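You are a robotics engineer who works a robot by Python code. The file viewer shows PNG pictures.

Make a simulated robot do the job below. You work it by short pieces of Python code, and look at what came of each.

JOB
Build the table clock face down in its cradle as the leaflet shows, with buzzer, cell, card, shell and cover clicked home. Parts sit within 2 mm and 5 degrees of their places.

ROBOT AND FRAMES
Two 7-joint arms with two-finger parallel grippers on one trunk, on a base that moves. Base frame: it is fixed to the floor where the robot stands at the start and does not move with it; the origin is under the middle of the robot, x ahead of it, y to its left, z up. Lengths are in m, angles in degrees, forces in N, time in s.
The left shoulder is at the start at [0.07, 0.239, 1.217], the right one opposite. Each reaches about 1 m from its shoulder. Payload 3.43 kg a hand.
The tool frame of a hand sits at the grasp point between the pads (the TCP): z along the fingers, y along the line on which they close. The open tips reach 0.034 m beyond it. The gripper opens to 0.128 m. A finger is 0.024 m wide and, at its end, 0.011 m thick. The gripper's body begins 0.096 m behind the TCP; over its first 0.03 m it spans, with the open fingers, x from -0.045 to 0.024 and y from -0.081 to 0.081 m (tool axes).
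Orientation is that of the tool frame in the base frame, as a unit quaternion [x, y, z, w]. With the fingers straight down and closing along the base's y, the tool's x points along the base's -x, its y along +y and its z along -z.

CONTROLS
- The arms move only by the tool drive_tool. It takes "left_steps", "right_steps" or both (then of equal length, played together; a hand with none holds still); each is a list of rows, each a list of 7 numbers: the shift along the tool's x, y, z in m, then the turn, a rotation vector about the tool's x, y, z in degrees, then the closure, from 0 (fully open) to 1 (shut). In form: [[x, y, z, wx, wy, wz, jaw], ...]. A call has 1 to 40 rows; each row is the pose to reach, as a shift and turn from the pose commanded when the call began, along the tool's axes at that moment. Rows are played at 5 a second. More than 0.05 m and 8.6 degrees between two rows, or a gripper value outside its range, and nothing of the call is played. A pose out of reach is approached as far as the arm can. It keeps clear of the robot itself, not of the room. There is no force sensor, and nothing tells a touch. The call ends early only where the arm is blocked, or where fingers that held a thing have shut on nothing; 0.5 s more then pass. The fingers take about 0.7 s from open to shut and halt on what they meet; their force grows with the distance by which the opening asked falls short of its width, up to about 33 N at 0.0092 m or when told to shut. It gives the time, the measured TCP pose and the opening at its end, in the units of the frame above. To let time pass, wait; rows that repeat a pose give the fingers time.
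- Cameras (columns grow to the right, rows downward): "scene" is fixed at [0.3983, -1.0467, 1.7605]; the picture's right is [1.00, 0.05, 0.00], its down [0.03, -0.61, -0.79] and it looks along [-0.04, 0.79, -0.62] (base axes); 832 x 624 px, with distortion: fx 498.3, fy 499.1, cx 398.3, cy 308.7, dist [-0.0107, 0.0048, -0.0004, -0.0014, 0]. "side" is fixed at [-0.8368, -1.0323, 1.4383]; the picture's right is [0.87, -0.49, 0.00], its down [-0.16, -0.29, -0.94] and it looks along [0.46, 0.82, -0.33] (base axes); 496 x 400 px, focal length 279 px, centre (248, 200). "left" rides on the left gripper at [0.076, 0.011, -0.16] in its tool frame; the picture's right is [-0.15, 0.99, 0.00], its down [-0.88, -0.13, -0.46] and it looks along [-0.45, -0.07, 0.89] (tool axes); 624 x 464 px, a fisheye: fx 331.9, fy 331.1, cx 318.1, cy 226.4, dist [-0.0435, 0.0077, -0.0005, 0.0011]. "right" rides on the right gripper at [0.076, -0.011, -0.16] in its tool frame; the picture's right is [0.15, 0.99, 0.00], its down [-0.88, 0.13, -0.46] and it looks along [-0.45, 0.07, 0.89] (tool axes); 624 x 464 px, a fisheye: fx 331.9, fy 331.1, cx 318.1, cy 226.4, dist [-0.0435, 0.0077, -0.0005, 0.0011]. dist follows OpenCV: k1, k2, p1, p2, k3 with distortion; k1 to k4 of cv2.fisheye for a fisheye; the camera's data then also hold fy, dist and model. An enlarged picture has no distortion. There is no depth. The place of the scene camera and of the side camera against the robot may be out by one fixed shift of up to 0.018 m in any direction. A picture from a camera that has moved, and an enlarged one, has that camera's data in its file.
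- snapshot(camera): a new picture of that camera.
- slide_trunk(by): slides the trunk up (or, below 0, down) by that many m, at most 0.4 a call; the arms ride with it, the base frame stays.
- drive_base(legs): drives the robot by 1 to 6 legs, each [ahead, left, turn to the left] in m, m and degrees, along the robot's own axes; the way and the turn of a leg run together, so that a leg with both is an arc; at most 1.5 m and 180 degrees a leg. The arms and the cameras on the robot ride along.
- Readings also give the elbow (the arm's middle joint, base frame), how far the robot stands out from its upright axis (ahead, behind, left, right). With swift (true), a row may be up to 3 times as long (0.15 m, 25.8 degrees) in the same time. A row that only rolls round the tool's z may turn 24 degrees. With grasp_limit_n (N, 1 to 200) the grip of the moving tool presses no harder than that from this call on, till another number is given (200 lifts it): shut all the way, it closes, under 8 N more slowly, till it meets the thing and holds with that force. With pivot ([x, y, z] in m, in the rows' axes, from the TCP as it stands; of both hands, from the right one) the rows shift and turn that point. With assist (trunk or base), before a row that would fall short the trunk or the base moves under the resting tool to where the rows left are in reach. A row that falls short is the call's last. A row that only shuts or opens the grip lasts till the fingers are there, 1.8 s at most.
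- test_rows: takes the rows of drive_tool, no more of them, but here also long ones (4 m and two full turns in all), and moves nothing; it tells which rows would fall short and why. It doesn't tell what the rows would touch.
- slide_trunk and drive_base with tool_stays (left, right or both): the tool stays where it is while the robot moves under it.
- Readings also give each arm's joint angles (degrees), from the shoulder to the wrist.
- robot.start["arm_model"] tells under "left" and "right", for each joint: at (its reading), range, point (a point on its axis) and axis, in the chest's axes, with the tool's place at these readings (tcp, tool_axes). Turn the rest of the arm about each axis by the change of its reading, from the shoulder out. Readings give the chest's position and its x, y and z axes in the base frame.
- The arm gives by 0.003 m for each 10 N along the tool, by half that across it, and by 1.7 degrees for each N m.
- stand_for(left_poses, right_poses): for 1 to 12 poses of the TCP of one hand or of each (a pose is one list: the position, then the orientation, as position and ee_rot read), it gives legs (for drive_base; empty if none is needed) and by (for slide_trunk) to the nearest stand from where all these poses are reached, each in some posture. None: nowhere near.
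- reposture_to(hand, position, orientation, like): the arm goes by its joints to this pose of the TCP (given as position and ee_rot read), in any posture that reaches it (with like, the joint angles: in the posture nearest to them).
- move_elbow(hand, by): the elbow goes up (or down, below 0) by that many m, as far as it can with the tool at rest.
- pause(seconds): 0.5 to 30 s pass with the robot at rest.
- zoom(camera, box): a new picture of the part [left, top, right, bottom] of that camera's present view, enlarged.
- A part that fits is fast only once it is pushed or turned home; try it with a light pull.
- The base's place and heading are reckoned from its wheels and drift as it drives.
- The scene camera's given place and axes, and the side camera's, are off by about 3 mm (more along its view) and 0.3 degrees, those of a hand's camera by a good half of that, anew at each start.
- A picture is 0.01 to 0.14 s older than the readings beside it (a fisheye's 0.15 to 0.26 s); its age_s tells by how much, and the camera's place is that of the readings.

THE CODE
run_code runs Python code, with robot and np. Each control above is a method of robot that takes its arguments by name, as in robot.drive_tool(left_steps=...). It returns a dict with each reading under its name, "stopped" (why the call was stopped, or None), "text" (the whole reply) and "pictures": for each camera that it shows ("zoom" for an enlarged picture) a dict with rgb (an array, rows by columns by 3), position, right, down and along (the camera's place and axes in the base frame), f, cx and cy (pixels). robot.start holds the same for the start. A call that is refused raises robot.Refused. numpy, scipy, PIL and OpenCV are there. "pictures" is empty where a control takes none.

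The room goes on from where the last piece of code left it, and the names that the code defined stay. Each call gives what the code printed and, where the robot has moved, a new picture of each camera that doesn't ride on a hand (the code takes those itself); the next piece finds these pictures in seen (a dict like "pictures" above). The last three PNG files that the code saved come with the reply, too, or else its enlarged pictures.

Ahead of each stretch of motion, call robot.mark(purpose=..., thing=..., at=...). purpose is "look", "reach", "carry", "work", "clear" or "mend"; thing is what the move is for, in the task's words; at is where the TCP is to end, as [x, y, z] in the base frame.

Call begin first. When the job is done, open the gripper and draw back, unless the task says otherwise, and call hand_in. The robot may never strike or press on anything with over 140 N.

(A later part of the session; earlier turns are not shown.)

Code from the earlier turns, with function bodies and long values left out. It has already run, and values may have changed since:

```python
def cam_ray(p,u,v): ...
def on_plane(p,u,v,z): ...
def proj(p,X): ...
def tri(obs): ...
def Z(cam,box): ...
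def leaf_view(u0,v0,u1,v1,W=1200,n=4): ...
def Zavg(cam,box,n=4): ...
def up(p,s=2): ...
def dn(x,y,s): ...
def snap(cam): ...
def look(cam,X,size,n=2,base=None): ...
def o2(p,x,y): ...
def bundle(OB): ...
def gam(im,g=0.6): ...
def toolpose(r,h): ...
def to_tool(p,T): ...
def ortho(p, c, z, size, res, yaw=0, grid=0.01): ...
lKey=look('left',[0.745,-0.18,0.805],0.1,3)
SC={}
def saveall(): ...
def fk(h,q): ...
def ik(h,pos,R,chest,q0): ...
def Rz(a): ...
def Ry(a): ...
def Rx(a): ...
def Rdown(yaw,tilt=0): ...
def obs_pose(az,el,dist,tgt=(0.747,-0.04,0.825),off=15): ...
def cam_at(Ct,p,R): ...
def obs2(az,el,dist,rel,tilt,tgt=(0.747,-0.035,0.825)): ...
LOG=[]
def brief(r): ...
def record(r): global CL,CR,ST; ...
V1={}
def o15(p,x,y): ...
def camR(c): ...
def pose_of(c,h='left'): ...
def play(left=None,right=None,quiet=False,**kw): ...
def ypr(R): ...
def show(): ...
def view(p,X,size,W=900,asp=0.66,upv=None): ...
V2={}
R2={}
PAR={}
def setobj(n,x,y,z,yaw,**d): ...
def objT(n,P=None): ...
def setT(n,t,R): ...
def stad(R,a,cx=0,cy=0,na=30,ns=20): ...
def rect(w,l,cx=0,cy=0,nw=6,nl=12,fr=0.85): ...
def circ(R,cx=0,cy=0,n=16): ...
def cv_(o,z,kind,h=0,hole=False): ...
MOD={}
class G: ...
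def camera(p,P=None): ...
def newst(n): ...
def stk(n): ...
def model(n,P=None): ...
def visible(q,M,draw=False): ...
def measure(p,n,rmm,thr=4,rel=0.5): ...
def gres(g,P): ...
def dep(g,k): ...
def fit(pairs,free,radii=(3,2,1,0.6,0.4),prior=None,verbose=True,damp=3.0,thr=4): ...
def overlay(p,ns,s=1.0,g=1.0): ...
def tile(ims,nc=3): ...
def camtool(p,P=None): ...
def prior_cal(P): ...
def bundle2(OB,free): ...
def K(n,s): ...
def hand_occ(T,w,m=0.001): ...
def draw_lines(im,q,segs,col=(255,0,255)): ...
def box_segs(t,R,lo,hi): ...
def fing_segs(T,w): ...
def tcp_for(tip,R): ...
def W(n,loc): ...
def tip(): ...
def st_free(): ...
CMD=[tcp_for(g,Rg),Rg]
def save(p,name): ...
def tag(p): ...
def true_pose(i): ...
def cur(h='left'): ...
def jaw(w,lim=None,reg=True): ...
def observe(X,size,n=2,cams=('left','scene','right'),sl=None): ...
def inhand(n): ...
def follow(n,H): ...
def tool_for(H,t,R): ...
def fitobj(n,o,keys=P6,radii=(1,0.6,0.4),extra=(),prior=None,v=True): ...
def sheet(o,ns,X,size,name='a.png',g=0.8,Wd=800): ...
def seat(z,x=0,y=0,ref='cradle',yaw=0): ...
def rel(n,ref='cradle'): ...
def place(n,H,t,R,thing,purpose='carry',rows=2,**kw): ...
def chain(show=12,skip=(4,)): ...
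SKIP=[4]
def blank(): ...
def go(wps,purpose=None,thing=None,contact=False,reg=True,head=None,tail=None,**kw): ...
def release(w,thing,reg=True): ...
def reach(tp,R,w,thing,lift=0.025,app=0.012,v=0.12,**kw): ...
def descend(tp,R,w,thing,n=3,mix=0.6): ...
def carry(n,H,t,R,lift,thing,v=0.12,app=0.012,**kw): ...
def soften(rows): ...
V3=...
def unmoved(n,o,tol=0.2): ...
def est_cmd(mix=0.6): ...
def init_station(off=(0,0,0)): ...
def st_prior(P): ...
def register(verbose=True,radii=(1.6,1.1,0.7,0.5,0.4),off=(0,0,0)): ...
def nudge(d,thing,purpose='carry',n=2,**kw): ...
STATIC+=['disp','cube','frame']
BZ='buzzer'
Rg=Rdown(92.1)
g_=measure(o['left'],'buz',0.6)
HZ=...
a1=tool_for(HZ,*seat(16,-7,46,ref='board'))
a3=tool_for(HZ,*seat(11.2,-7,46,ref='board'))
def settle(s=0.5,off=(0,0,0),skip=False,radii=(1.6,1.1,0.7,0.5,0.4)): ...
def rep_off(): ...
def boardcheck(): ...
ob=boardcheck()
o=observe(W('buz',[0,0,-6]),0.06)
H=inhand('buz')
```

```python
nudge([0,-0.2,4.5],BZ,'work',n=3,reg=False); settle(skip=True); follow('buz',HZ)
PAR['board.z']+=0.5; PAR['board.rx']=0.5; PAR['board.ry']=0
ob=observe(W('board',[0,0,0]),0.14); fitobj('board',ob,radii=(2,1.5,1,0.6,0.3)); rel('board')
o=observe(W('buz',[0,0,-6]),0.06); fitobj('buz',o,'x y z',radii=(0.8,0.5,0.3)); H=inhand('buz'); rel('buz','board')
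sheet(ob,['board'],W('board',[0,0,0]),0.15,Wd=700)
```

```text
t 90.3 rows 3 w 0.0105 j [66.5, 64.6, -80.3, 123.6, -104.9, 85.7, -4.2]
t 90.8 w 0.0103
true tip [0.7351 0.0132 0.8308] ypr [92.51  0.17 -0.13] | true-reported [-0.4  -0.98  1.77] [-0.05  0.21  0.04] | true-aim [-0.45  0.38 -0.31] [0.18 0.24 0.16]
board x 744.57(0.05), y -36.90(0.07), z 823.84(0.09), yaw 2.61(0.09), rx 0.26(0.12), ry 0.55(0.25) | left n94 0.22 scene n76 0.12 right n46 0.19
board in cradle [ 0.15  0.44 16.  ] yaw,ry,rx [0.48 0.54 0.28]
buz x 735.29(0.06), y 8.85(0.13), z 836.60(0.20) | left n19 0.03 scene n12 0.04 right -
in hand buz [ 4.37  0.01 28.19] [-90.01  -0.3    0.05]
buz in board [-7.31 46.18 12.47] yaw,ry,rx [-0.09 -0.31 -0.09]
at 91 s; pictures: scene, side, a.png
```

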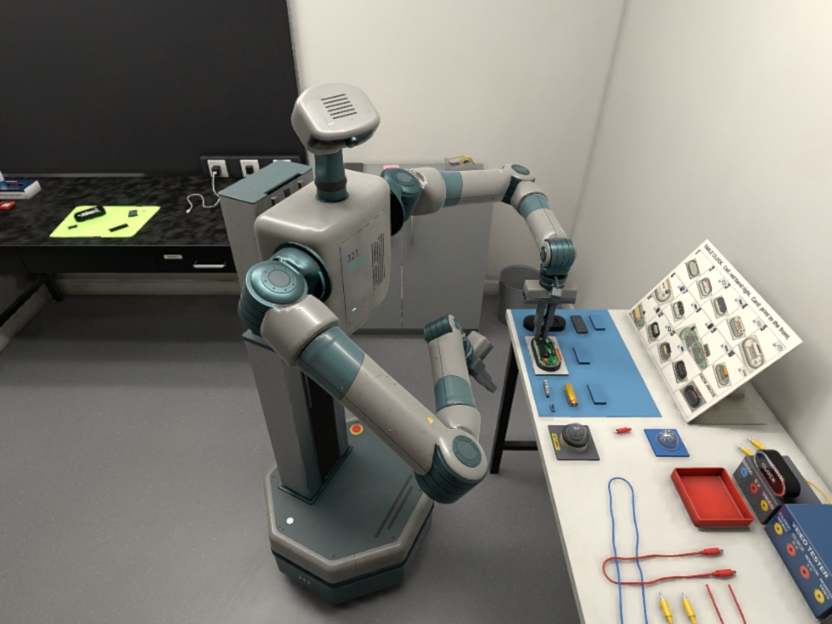

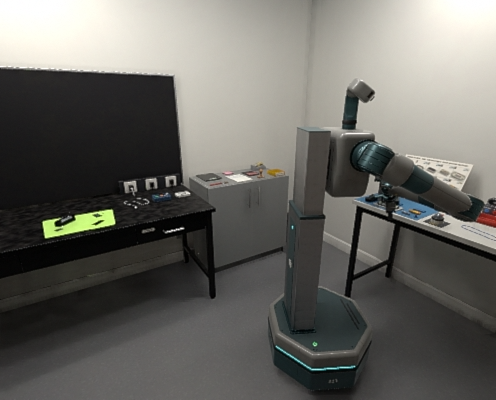

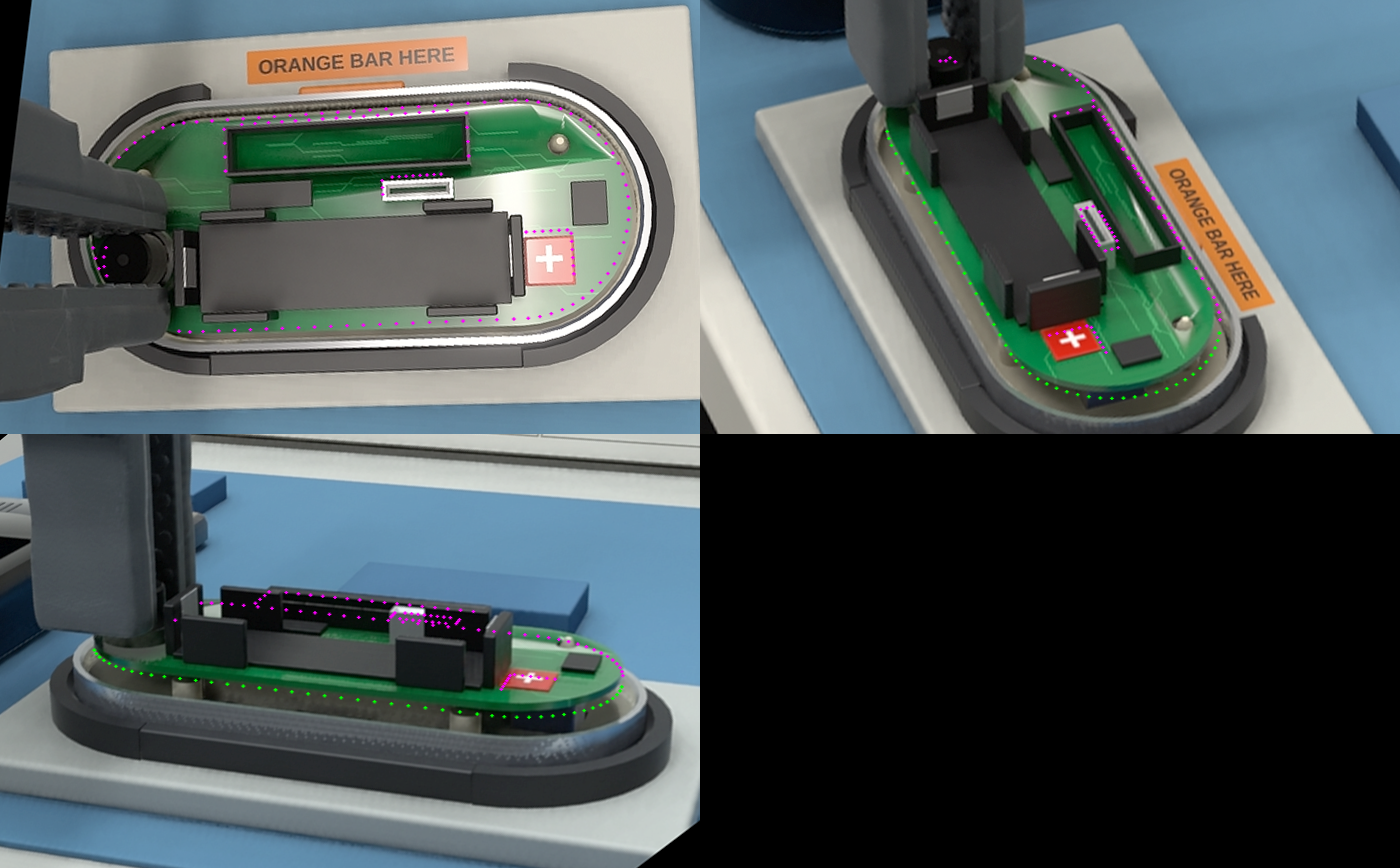

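```python
setT('board',*seat(17.6,-0.5,0.3)); PAR['board.rx']=-0.6
fitobj('board',ob,radii=(1.2,0.8,0.5,0.3)); a,e=rel('board'); rel('buz','board')
nudge([0.3,-0.2,-1.9],BZ,'work',n=2,reg=False)
release(0.018,BZ); SKIP.append(len(LOG))
setT('board',*seat(15.15,0,0.3)); ob=boardcheck(); setT('buz',*seat(11.6,-7,46,ref='board'))
o=observe(W('buz',[0,0,-6]),0.06); fitobj('buz',o,'x y z',radii=(0.8,0.5,0.3)); rel('buz','board')
sheet(ob,['board','buz'],W('board',[0,0,0]),0.15,Wd=700)
```

```text
board x 743.73(0.03), y -37.12(0.04), z 825.46(0.06), yaw 1.86(0.06), rx -0.52(0.08), ry -0.18(0.17) | left n129 0.05 scene n85 0.05 right n75 0.10
board in cradle [-0.7   0.24 17.62] yaw,ry,rx [-0.26 -0.16 -0.53]
buz in board [-6.91 46.12 11.58] yaw,ry,rx [0.65 0.39 0.71]
t 91.7 rows 2 w 0.0103 j [66.4, 64.5, -80.3, 123.3, -105.1, 85.6, -4.3]
t 92.4 w 0.0184
true tip [0.7359 0.0132 0.8298] ypr [92.11 -0.13 -0.19] | true-reported [-0.1  -0.04  0.  ] [-0.02  0.05 -0.08] | true-aim [0.06 0.56 0.62] [ 0.12 -0.06 -0.23]
board x 744.36(0.03), y -37.30(0.04), z 823.17(0.05), yaw 1.71(0.05), rx 0.02(0.08), ry -0.29(0.16) | left n139 0.06 scene n91 0.07 right n76 0.07
board in cradle [-0.08  0.04 15.33] yaw,ry,rx [-0.41 -0.29  0.01]
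buz x 736.00(0.04), y 8.73(0.11), z 834.52(0.19) | left n29 0.03 scene n14 0.05 right -
buz in board [-6.92 46.26 11.38] yaw,ry,rx [ 0.  0. -0.]
at 92 s; pictures: scene, side, a.png
```

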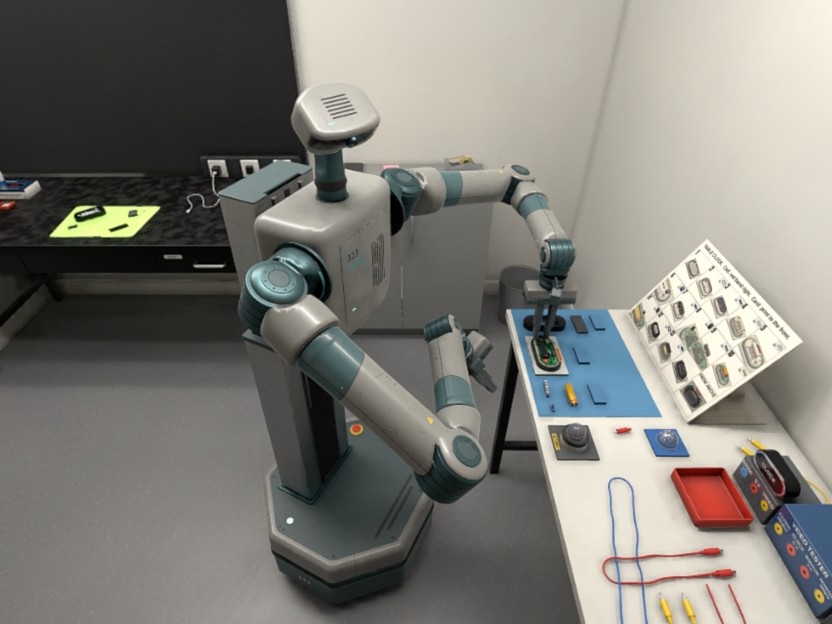

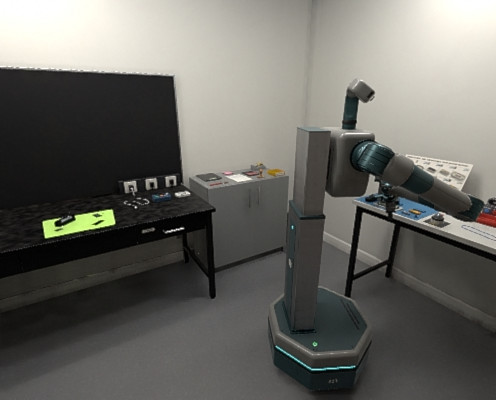

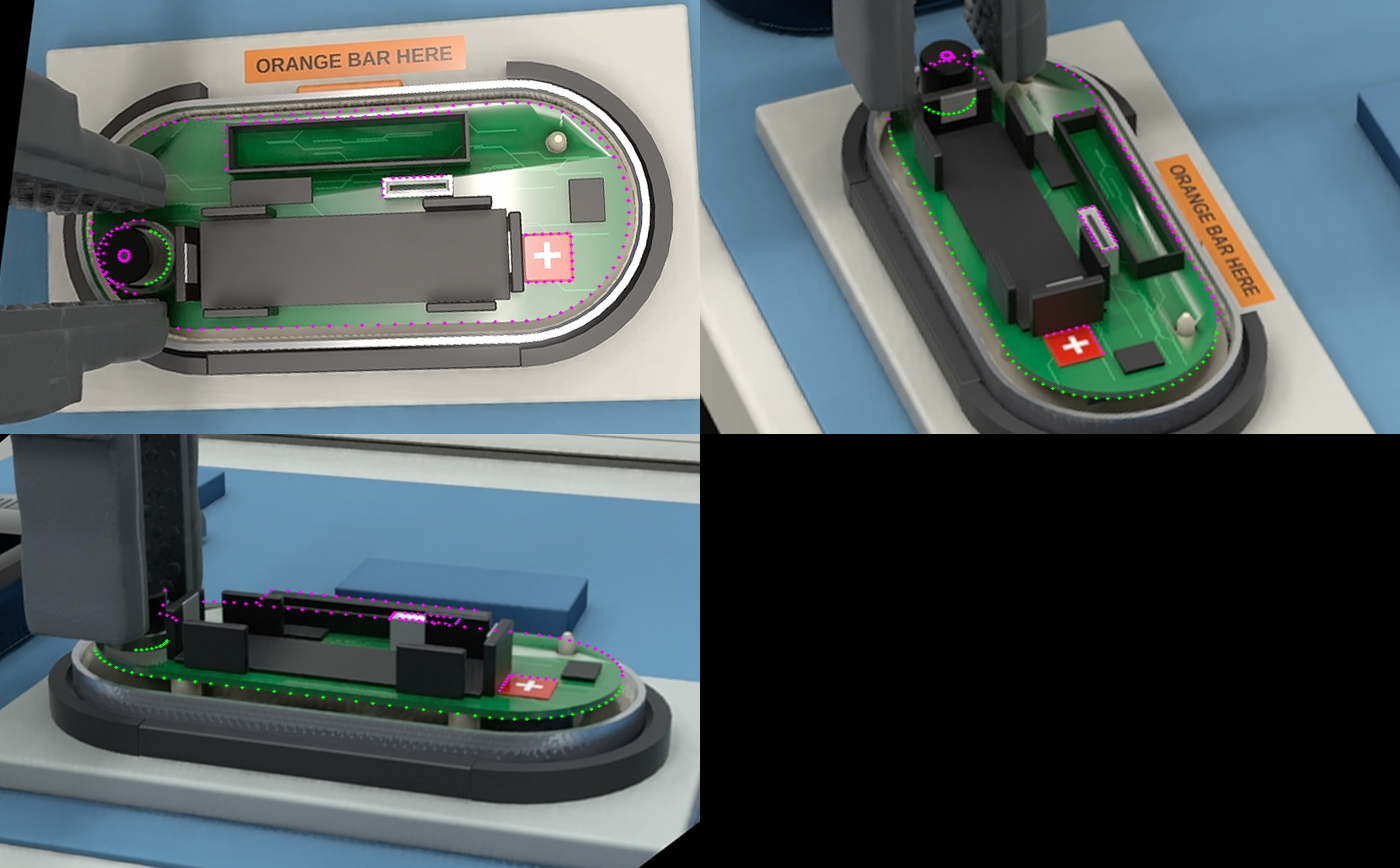

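```python
KB='key bar'
PAR['key.H']=12.7
Rg=Rdown(90+PAR['key.yaw'])
r=reach(W('key',[0,0,9]),Rg,0.02,KB,lift=0.025); SKIP.append(len(LOG))
for k in ('rx','ry'): PAR['board.'+k]=0.
ob=observe(W('board',[0,0,0]),0.14,cams=('scene','right')); fitobj('board',ob,'x y z yaw',radii=(0.8,0.5,0.3)); rel('board')
V4={'card':tag(look('left',W('card',[0,0,-5]),0.035,3,CL)),'cell':tag(look('left',[0.784,-0.182,0.81],0.08,3,CL))}
o=observe(W('key',[0,0,0]),0.07)
if unmoved('key',o):
    r=descend(W('key',[0,0,-3.3]),Rg,0.015,KB,mix=0.8); SKIP.append(len(LOG)); H=inhand('key')
    o=observe(W('key',[0,0,0]),0.07)
    if unmoved('key',o):
        STATIC.remove('key'); jaw(0,10); o=observe(W('key',[0,0,0]),0.07); follow('key',(np.array([H[0][0],0,H[0][2]]),H[1])); PAR['key.z']=812.5; fitobj('key',o,radii=(1.2,0.8,0.5,0.3)); HK=inhand('key')
        STATIC.append('board')
        r=carry('key',HK,*seat(12.7+5+2.5,15.5,0,ref='board'),0.05,KB,app=0.018,reg=False); SKIP.append(len(LOG)); settle(); follow('key',HK)
        o=observe(W('key',[0,0,-6]),0.08); fitobj('key',o,radii=(0.8,0.5,0.3)); HK=inhand('key'); rel('key','board')
chain(5,SKIP); sheet(o,['key'],W('key',[0,0,-6]),0.09,Wd=700)
```

```text
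t 95.7 rows 14 w 0.0184 j [70.1, 39.3, -82.7, 112.8, -106.6, 90.9, 6.5]
true tip [ 0.7241 -0.1672  0.8232] ypr [89.43 -0.05  0.13] | true-reported [-0.56 -0.84  1.9 ] [-0.    0.09 -0.04] | true-aim [-0.19 -0.27  1.76] [ 0.13 -0.05  0.14]
board x 744.55(0.18), y -37.24(0.12), z 823.07(0.08), yaw 1.26(0.23) | scene n5 0.09 right n87 0.09
board in cradle [ 0.12  0.09 15.23] yaw,ry,rx [-0.86  0.   -0.  ]
check key 0.09 63 77
t 96.7 rows 3 w 0.0153 j [69.0, 39.3, -83.2, 112.1, -107.8, 89.9, 6.0]
true tip [ 0.7252 -0.1666  0.81  ] ypr [89.47 -0.05  0.05] | true-reported [-1.34 -0.63  1.03] [ 0.    0.11 -0.03] | true-aim [0.86 0.26 0.89] [ 0.05 -0.05  0.18]
in hand key [ 0.27  0.86 31.59] [-90.18   0.05   0.05]
check key 0.07 54 57
t 97.4 w 0.0062
true tip [ 0.7245 -0.1664  0.8094] ypr [89.45 -0.04  0.06] | true-reported [-1.84 -0.78  0.67] [ 0.06  0.01 -0.06] | true-aim [0.21 0.45 0.24] [ 0.06 -0.04  0.15]
key x 724.73(0.07), y -167.09(0.08), z 813.06(0.09), yaw -0.74(0.10), rx -0.18(0.20), ry 3.97(0.44) | left n54 0.03 scene n31 0.17 right n20 0.02
in hand key [ 0.64 -0.16 30.31] [-90.21   0.29   4.  ]
t 100.3 rows 12 w 0.0061 j [70.1, 57.2, -81.9, 120.3, -107.8, 88.3, -1.3]
t 100.8 w 0.0061
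true tip [ 0.7609 -0.036   0.8387] ypr [91.36 -3.81  0.51] | true-reported [-1.3  -0.03 -0.34] [-0.07  0.01 -0.05] | true-aim [ 0.73  0.28 -0.85] [ 0.12  0.18 -0.12]
key x 760.74(0.04), y -36.51(0.05), z 841.79(0.06), yaw 1.30(0.10), rx 0.56(0.09), ry -1.04(0.43) | left n56 0.04 scene n31 0.08 right n35 0.06
in hand key [ 0.5  -0.07 30.92] [-90.05  -0.09   2.76]
key in board [16.2   0.38 18.72] yaw,ry,rx [ 0.04 -1.06  0.53]
64 95.7 [-0.44 -0.22  1.88  0.17 -0.04  0.1 ] [-0.697, 0.243]
65 96.7 [ 0.63  0.19  1.28  0.08 -0.06  0.2 ] [-0.697, 0.243]
66 97.4 [ 0.01  0.37  0.62  0.1  -0.05  0.18] [-0.697, 0.243]
67 100.3 [ 1.97  0.4  -0.3   0.21  0.16 -0.03] [-0.697, 0.243]
68 100.8 [ 0.5   0.32 -0.66  0.15  0.16 -0.09] [-0.697, 0.243]
at 101 s; pictures: scene, side, a.png
```

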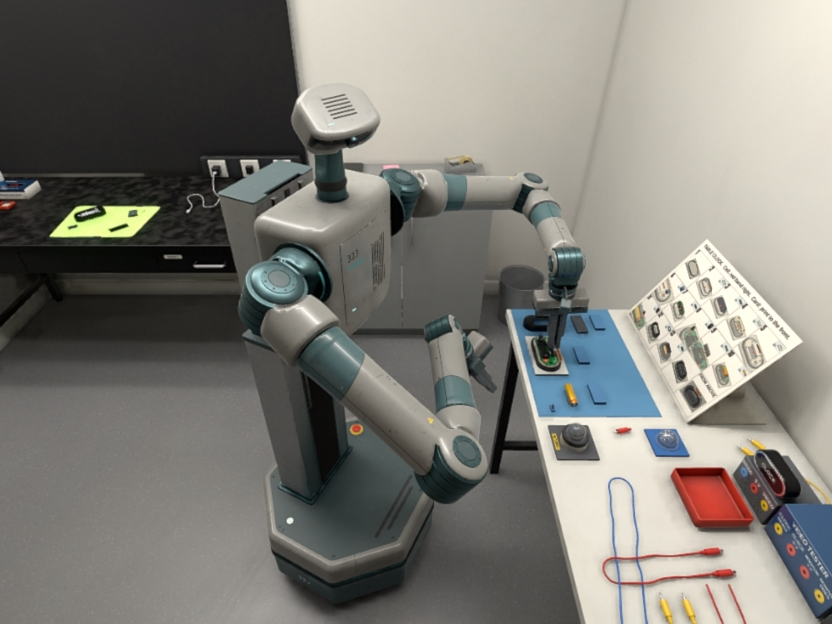

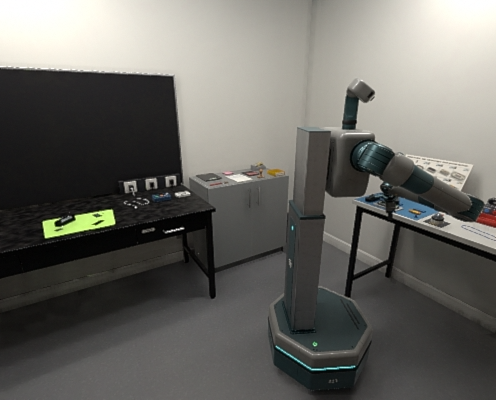

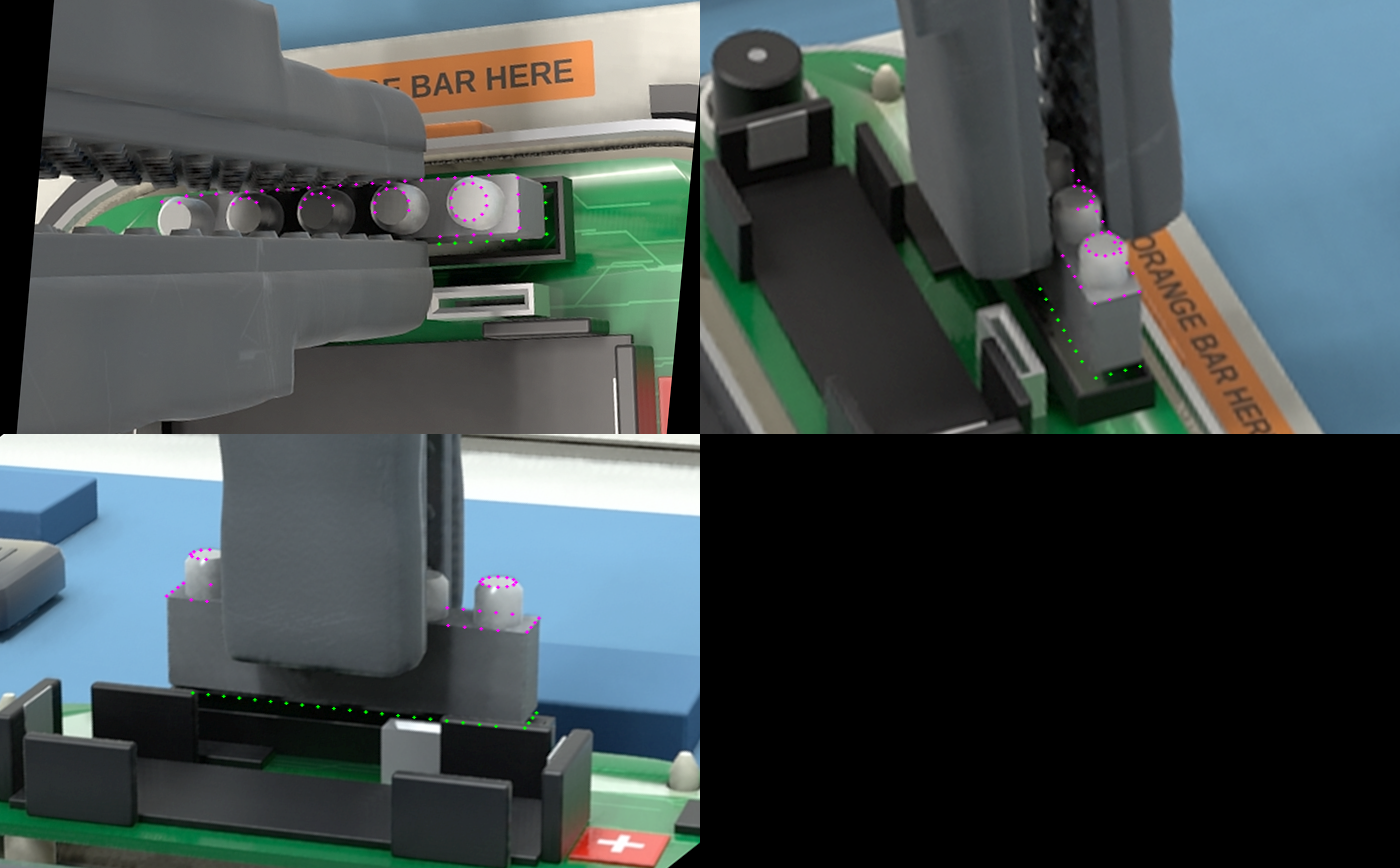

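```python
STATIC.remove('board'); register(False)
PAR['board.yaw']=1.7; ob=observe(W('board',[0,0,0]),0.14); fitobj('board',ob,'x y z yaw',radii=(0.8,0.5,0.3)); rel('board')
MOD['key']=lambda g:[cv_(rect(g.w,g.l,0,0,4,20),0,1,g.H),cv_(rect(g.w,g.l,0,0,6,20,0.7),-g.H+0.4,3,g.H)]+[cv_(circ(g.r,0,i*g.p,12),g.bh,0) for i in range(-2,3)]
fitobj('key',o,radii=(0.6,0.4,0.3)); HK=inhand('key'); rel('key','board')
def loc(X,ref): t,R=objT(ref); return (R.T@(X-t)*1e3)
print(loc(W('key',[0,0,-12.7]),'board'))
k1=tag(look('left',W('key',[0,-22,-8]),0.03,2,CL)); v=view(k1,W('key',[0,-22,-8]),0.03,600,0.8,[1,0,0]); v2=view(o['scene'],W('key',[0,-22,-8]),0.035,600,0.8)
sg=box_segs(*objT('key'),[-.0035,-.024,-.0127],[.0035,.024,0])
save(tile([draw_lines(gam(q['rgb'],0.7),q,sg) for q in (v,v2)]),'a.png')
```

```text
true tip [ 0.7608 -0.036   0.8388] ypr [91.37 -3.82  0.51] | true-reported [-1.32 -0.05 -0.32] [-0.07  0.   -0.03] | true-aim [ 0.71  0.26 -0.83] [ 0.12  0.17 -0.11]
board x 744.36(0.03), y -37.31(0.05), z 823.09(0.05), yaw 1.69(0.05) | left n90 0.03 scene n67 0.08 right n77 0.16
board in cradle [-0.08  0.03 15.25] yaw,ry,rx [-0.43  0.   -0.  ]
key x 760.73(0.04), y -36.47(0.05), z 841.78(0.05), yaw 1.32(0.11), rx 0.59(0.09), ry -1.12(0.24) | left n61 0.04 scene n43 0.14 right n57 0.08
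in hand key [ 0.44 -0.08 30.96] [-90.04  -0.13   2.69]
key in board [16.39  0.36 18.69] yaw,ry,rx [-0.37 -1.13  0.56]
[16.6379  0.4836  5.9893]
at 101 s; pictures: a.png
```

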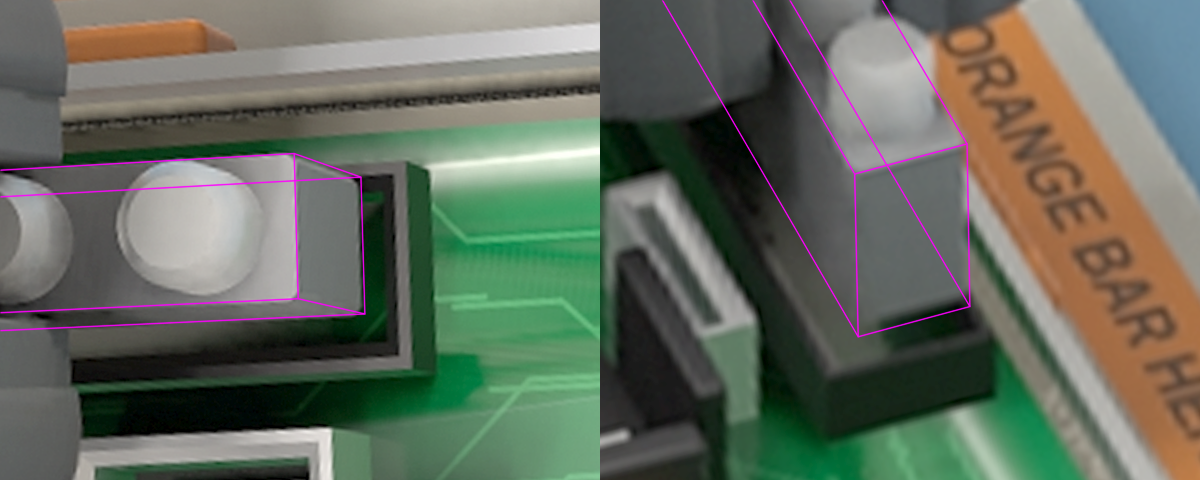

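```python
est_cmd(0.4)
a1=tool_for(HK,*seat(18.2,15.5,0,ref='board')); a3=tool_for(HK,*seat(13.0,15.5,0,ref='board'))
r=go([(*a1,None),(*a3,None)],'carry',KB,contact=True,n=7,blend=0,v=0.01,w=5); SKIP.append(len(LOG)); follow('key',HK)
o=observe(W('key',[0,0,-6]),0.08); fitobj('key',o,radii=(0.8,0.5,0.3)); H=inhand('key'); a,e=rel('key','board')
if a[2]<14.8 and abs(e[2])<2:
    release(0.014,KB); setT('key',*seat(12.7,15.5,0,ref='board')); ob=boardcheck()
    o=observe(W('key',[0,0,-6]),0.08); fitobj('key',o,radii=(0.8,0.5,0.3)); rel('key','board')
chain(2,SKIP); sheet(o,['key'],W('key',[0,0,-6]),0.09,Wd=600)
```

```text
t 102.3 rows 7 w 0.0061 j [69.4, 57.5, -81.6, 119.6, -107.1, 87.2, -1.9]
true tip [ 0.7601 -0.0363  0.8352] ypr [91.76 -2.79 -0.25] | true-reported [-0.66 -1.75  1.71] [-0.07  0.01 -0.06] | true-aim [0.18 0.13 2.1 ] [-0.2  -0.09  0.03]
key x 759.93(0.04), y -36.94(0.05), z 838.78(0.06), yaw 1.76(0.12), rx -0.24(0.10), ry -0.16(0.20) | left n65 0.03 scene n31 0.23 right n39 0.04
in hand key [ 0.65 -0.01 30.35] [-90.    -0.07   2.63]
key in board [15.57 -0.09 15.69] yaw,ry,rx [ 0.08 -0.16 -0.25]
68 100.8 [ 0.48  0.31 -0.63  0.14  0.16 -0.08] [-0.697, 0.243]
69 102.3 [ 0.4   0.31  1.71 -0.1  -0.   -0.02] [-0.697, 0.243]
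at 102 s; pictures: scene, side, a.png
```

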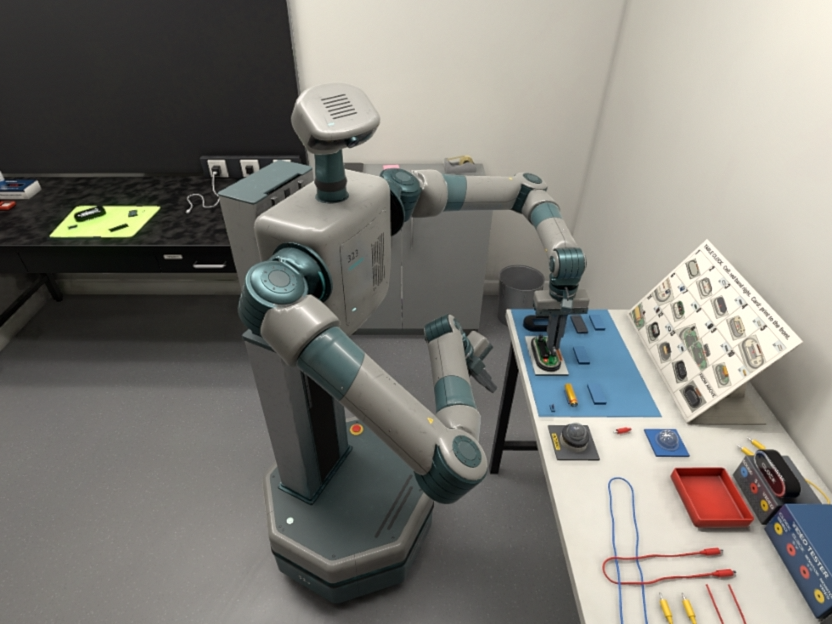

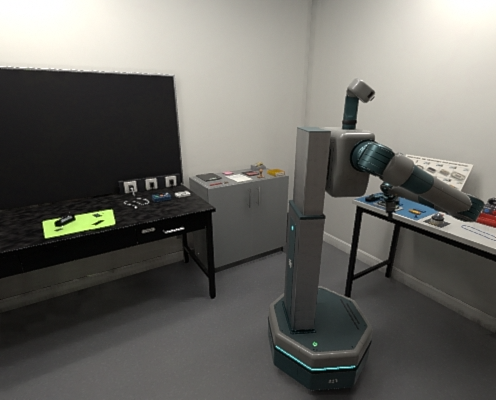

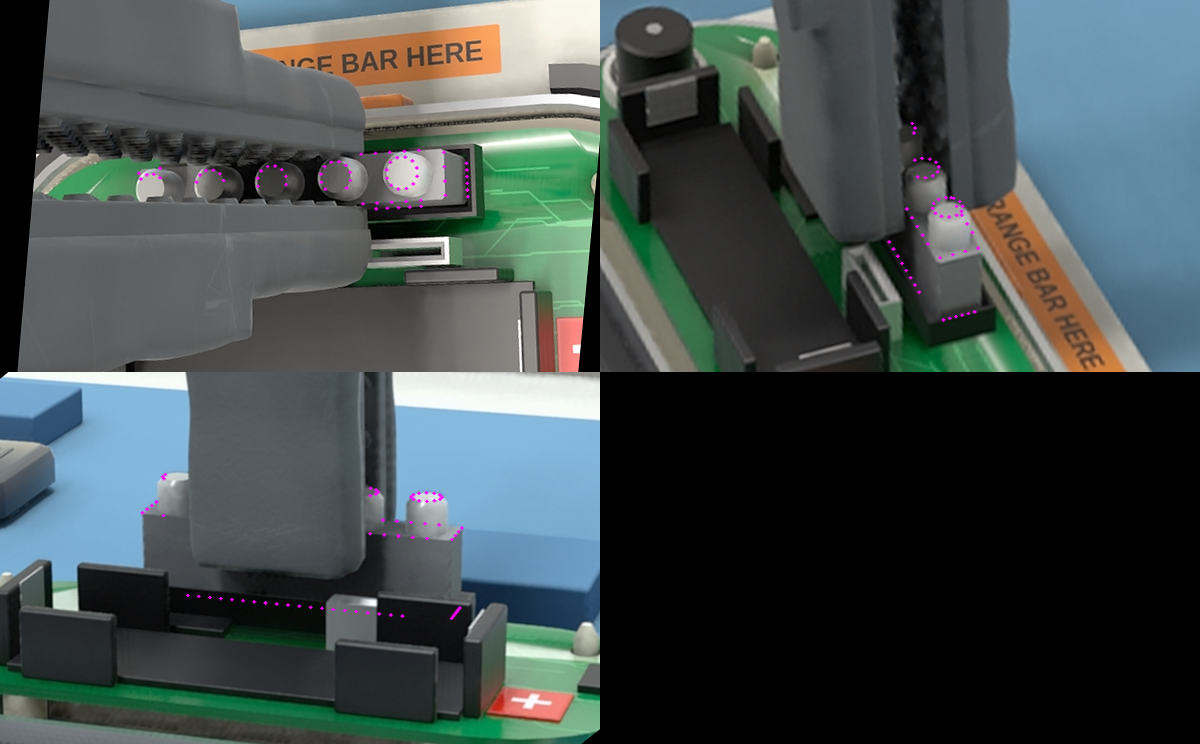

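```python
MOD['key']=lambda g:[cv_(rect(g.w,g.l,0,0,4,20),0,1,g.H)]+[cv_(circ(g.r,0,i*g.p,12),g.bh,0) for i in range(-2,3)]
release(0.014,KB); SKIP.append(len(LOG)); ob=boardcheck(); setT('key',*seat(12.7,15.5,0,ref='board'))
o=observe(W('key',[0,0,-6]),0.08); fitobj('key',o,radii=(0.8,0.5,0.3)); rel('key','board')
chain(1,SKIP); sheet(o,['key'],W('key',[0,0,-6]),0.09,Wd=600)
# the cell: a cylinder along y, with view-dependent outline
def cell_curves(g):
    out=[]; th=(np.arange(48)+.5)/48*2*np.pi; n=np.c_[np.cos(th),0*th,np.sin(th)]; t=np.c_[-np.sin(th),0*th,np.cos(th)]
    for y in (g.b1,g.b2): out.append(np.c_[n*g.r+[0,y,0],n,np.full(48,5),np.zeros(48),t])
    th=(np.arange(72)+.5)/72*2*np.pi; n=np.c_[np.cos(th),0*th,np.sin(th)]
    for y in np.linspace(-22,30,14): out.append(np.c_[n*g.r+[0,y,0],n,np.full(72,7),np.zeros(72),np.tile([0,1,0],(72,1))])
    th=(np.arange(48)+.5)/48*2*np.pi; n=np.c_[np.cos(th),0*th,np.sin(th)]; t=np.c_[-np.sin(th),0*th,np.cos(th)]
    for s in (1,-1): out.append(np.c_[n*(g.r-0.9)+[0,s*g.l/2,0],n,np.full(48,8),np.full(48,s),t])
    return out
MOD['cell']=cell_curves
_visible=visible
def visible(q,M,draw=False):
    X,Nn,kind,h,Tn,upv=M
    if (kind==7).any():
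        V=q['position']-X; V/=np.linalg.norm(V,axis=1)[:,None]; fc=(V*Nn).sum(1); k=kind.copy()
        ax=Tn[kind==7][0]
        k[(kind==7)&(np.abs(fc)<0.0437*np.sqrt(1-(V@ax)**2))]=0
        k[(kind==8)&(fc>0.4)&((V@ax)*h<0.0)&((V@ax)*h>-0.35)]=0
        k[(kind==8)&(fc<-0.4)&((V@ax)*h>0.0)&((V@ax)*h<0.35)]=0
        M=(X,Nn,k,h*0,Tn,upv)
    return _visible(q,M,draw)
setobj('cell',782.5,-180.5,808.9,2.1,r=9,l=65,b1=-27.3,b2=-22.5)
save(tile([overlay(p,['cell']) for p in (V1['cell'],V3['cell'],V4['cell'])]),'b.png')
```

```text
t 102.9 w 0.0143
true tip [ 0.7597 -0.0363  0.8341] ypr [91.74 -2.69 -0.28] | true-reported [-0.32 -1.98  0.97] [-0.07  0.03 -0.07] | true-aim [-0.22  0.09  1.09] [-0.23  0.    0.  ]
board x 744.35(0.03), y -37.32(0.05), z 823.12(0.06), yaw 1.66(0.05), rx -0.17(0.07), ry -0.16(0.18) | left n93 0.03 scene n63 0.06 right n61 0.16
board in cradle [-0.09  0.02 15.27] yaw,ry,rx [-0.46 -0.16 -0.17]
key x 760.06(0.04), y -37.16(0.05), z 835.75(0.06), yaw 1.70(0.07), rx -0.01(0.13), ry 0.28(0.32) | left n97 0.03 scene n56 0.06 right n39 0.05
key in board [15.74 -0.33 12.58] yaw,ry,rx [0.03 0.44 0.17]
70 102.9 [-0.01  0.24  0.68 -0.11  0.09 -0.03] [-0.697, 0.243]
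at 103 s; pictures: scene, side, a.png, b.png
```

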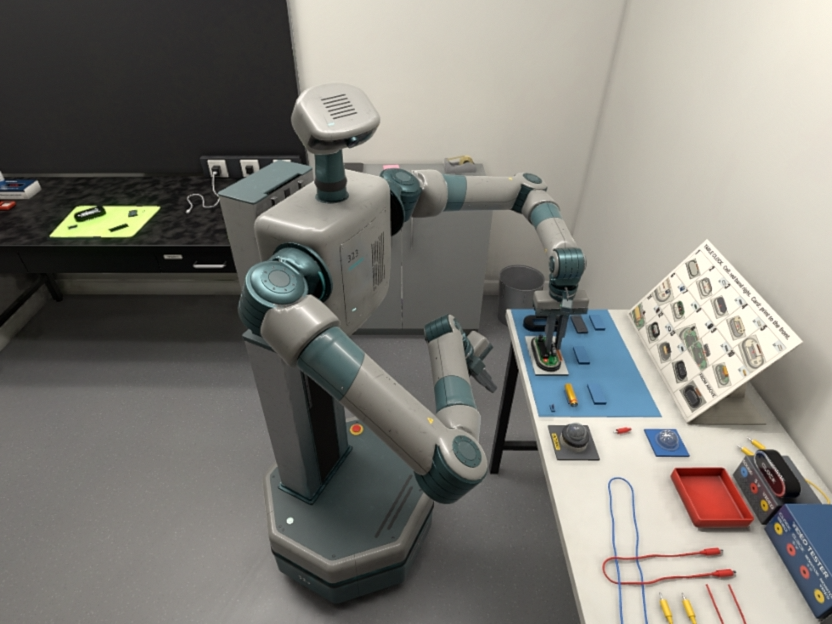

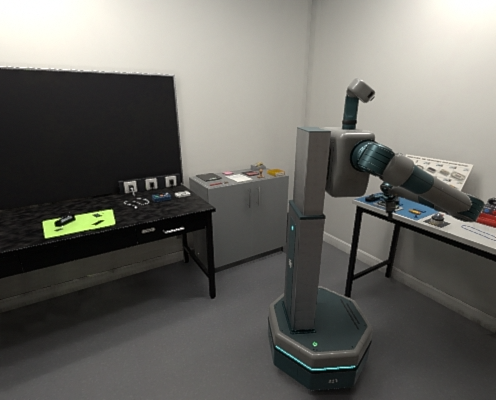

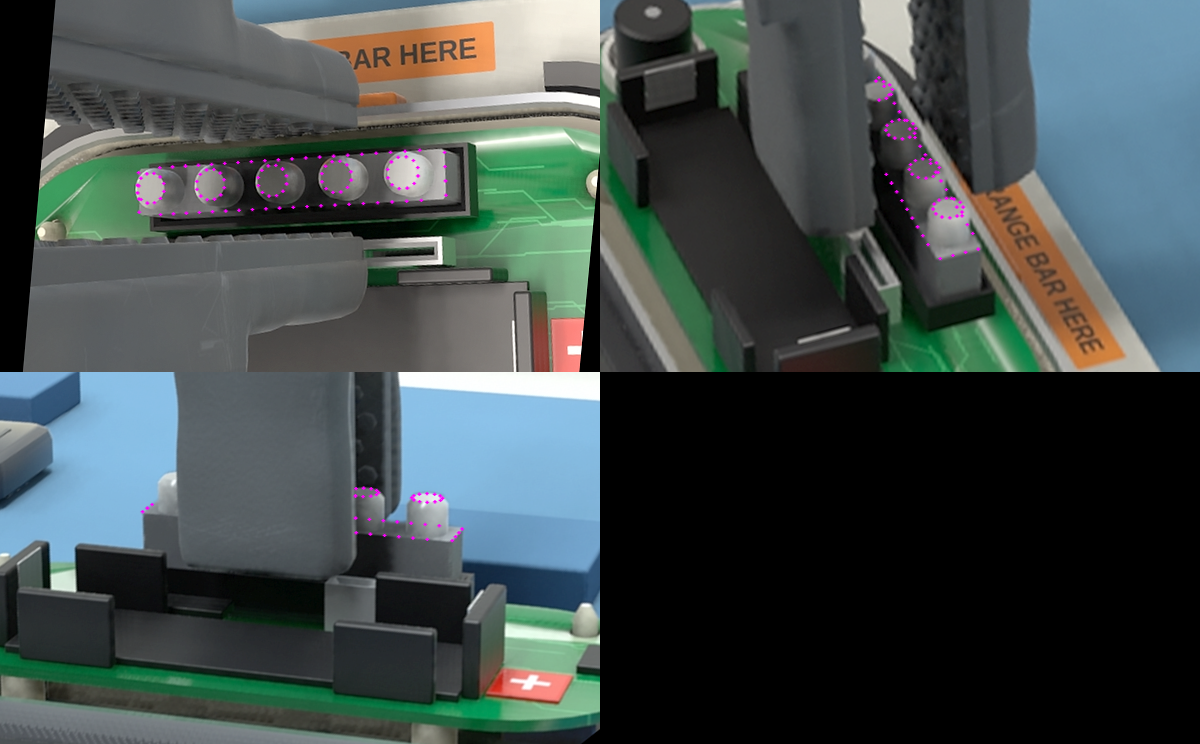

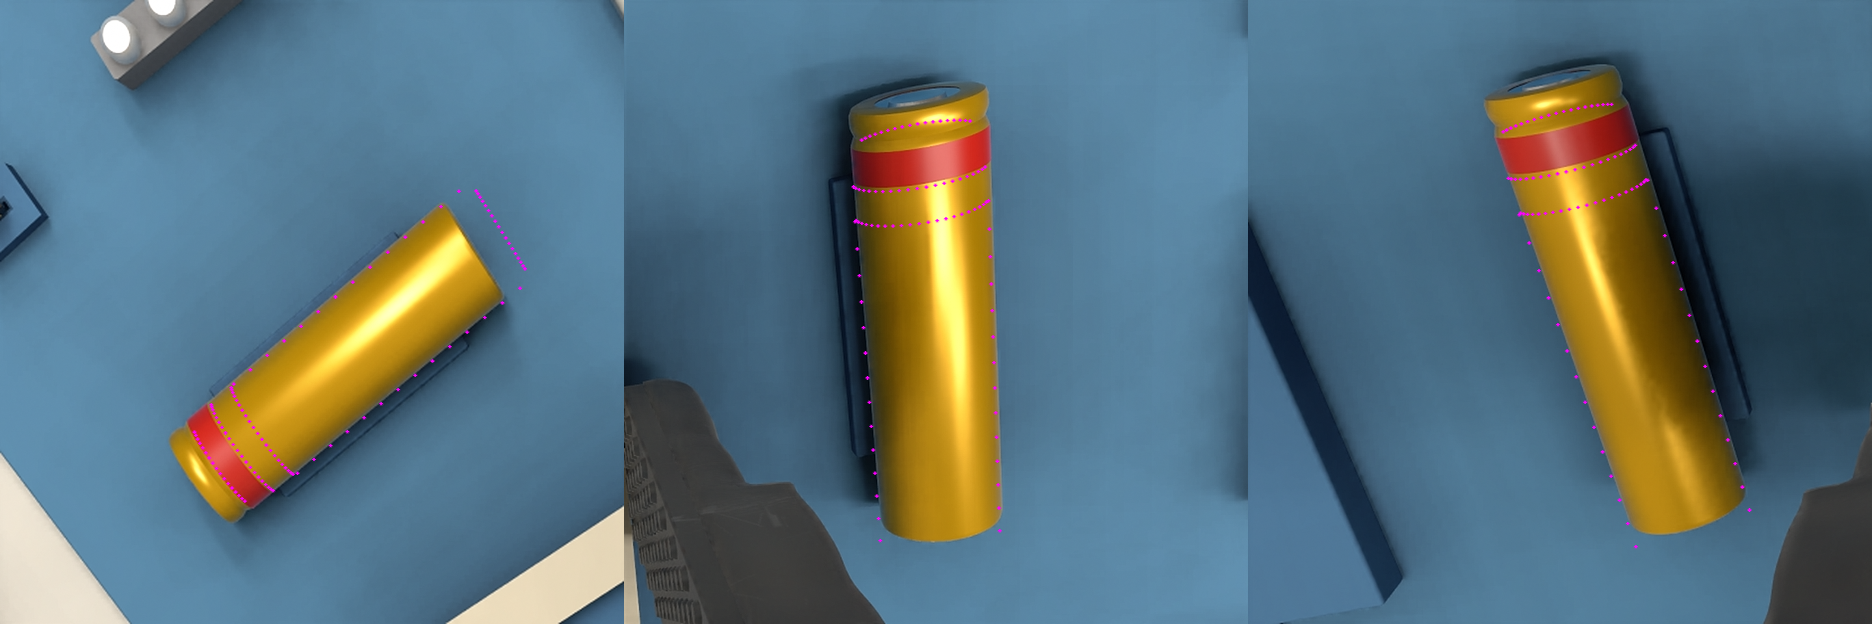

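```python
CE='cell'
for k in ('rx','ry'): PAR['board.'+k]=0.
PAR['cell.y']-=5.3
fit([(p,'cell') for p in (V1['cell'],V3['cell'],V4['cell'],V2['cell'],R2['key'],SC['cell'],lKey)],K('cell','x y z yaw r l b1 b2'),radii=(1.2,0.8,0.5,0.3))
Rg=Rdown(180+PAR['cell.yaw'])
r=reach(W('cell',[0,0,14]),Rg,0.078,CE,lift=0.022); SKIP.append(len(LOG))
o=observe(W('cell',[0,0,0]),0.09); fitobj('cell',o,'x y z yaw l b1 b2',extra=[(p,'cell') for p in (V1['cell'],R2['key'],V4['cell'])])
chain(1,SKIP); sheet(o,['cell'],W('cell',[0,0,0]),0.1,Wd=900)
```

```text
L1/cell n105 0.01 | l23/cell n88 0.02 | l64/cell n89 0.16 | L2/cell n104 0.02 | right/cell n20 0.02 | scene/cell n70 0.05 | L0/cell n70 0.07
cell.x 782.37(0.01), cell.y -185.90(0.02), cell.z 809.01(0.02), cell.yaw 2.16(0.04), cell.r 9.12(0.01), cell.l 64.41(0.04), cell.b1 -27.22(0.03), cell.b2 -22.44(0.03)
t 107.1 rows 19 w 0.0762 j [66.7, 35.7, -74.9, 100.9, -108.4, 94.6, 88.8]
true tip [ 0.7824 -0.1854  0.8223] ypr [-177.76    0.31    0.15] | true-reported [ 0.33 -1.32  1.67] [-0.07  0.33  0.1 ] | true-aim [ 0.04  0.5  -0.75] [0.15 0.31 0.08]
cell x 782.20(0.02), y -186.11(0.02), z 809.06(0.03), yaw 2.06(0.05), l 64.13(0.04), b1 -27.15(0.03), b2 -22.39(0.03) | left n104 0.02 scene n30 0.07 right n31 0.03
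71 107.1 [-0.15  0.81 -0.21  0.03  0.17  0.07] [-0.697, 0.243]
at 107 s; pictures: scene, side, a.png
```

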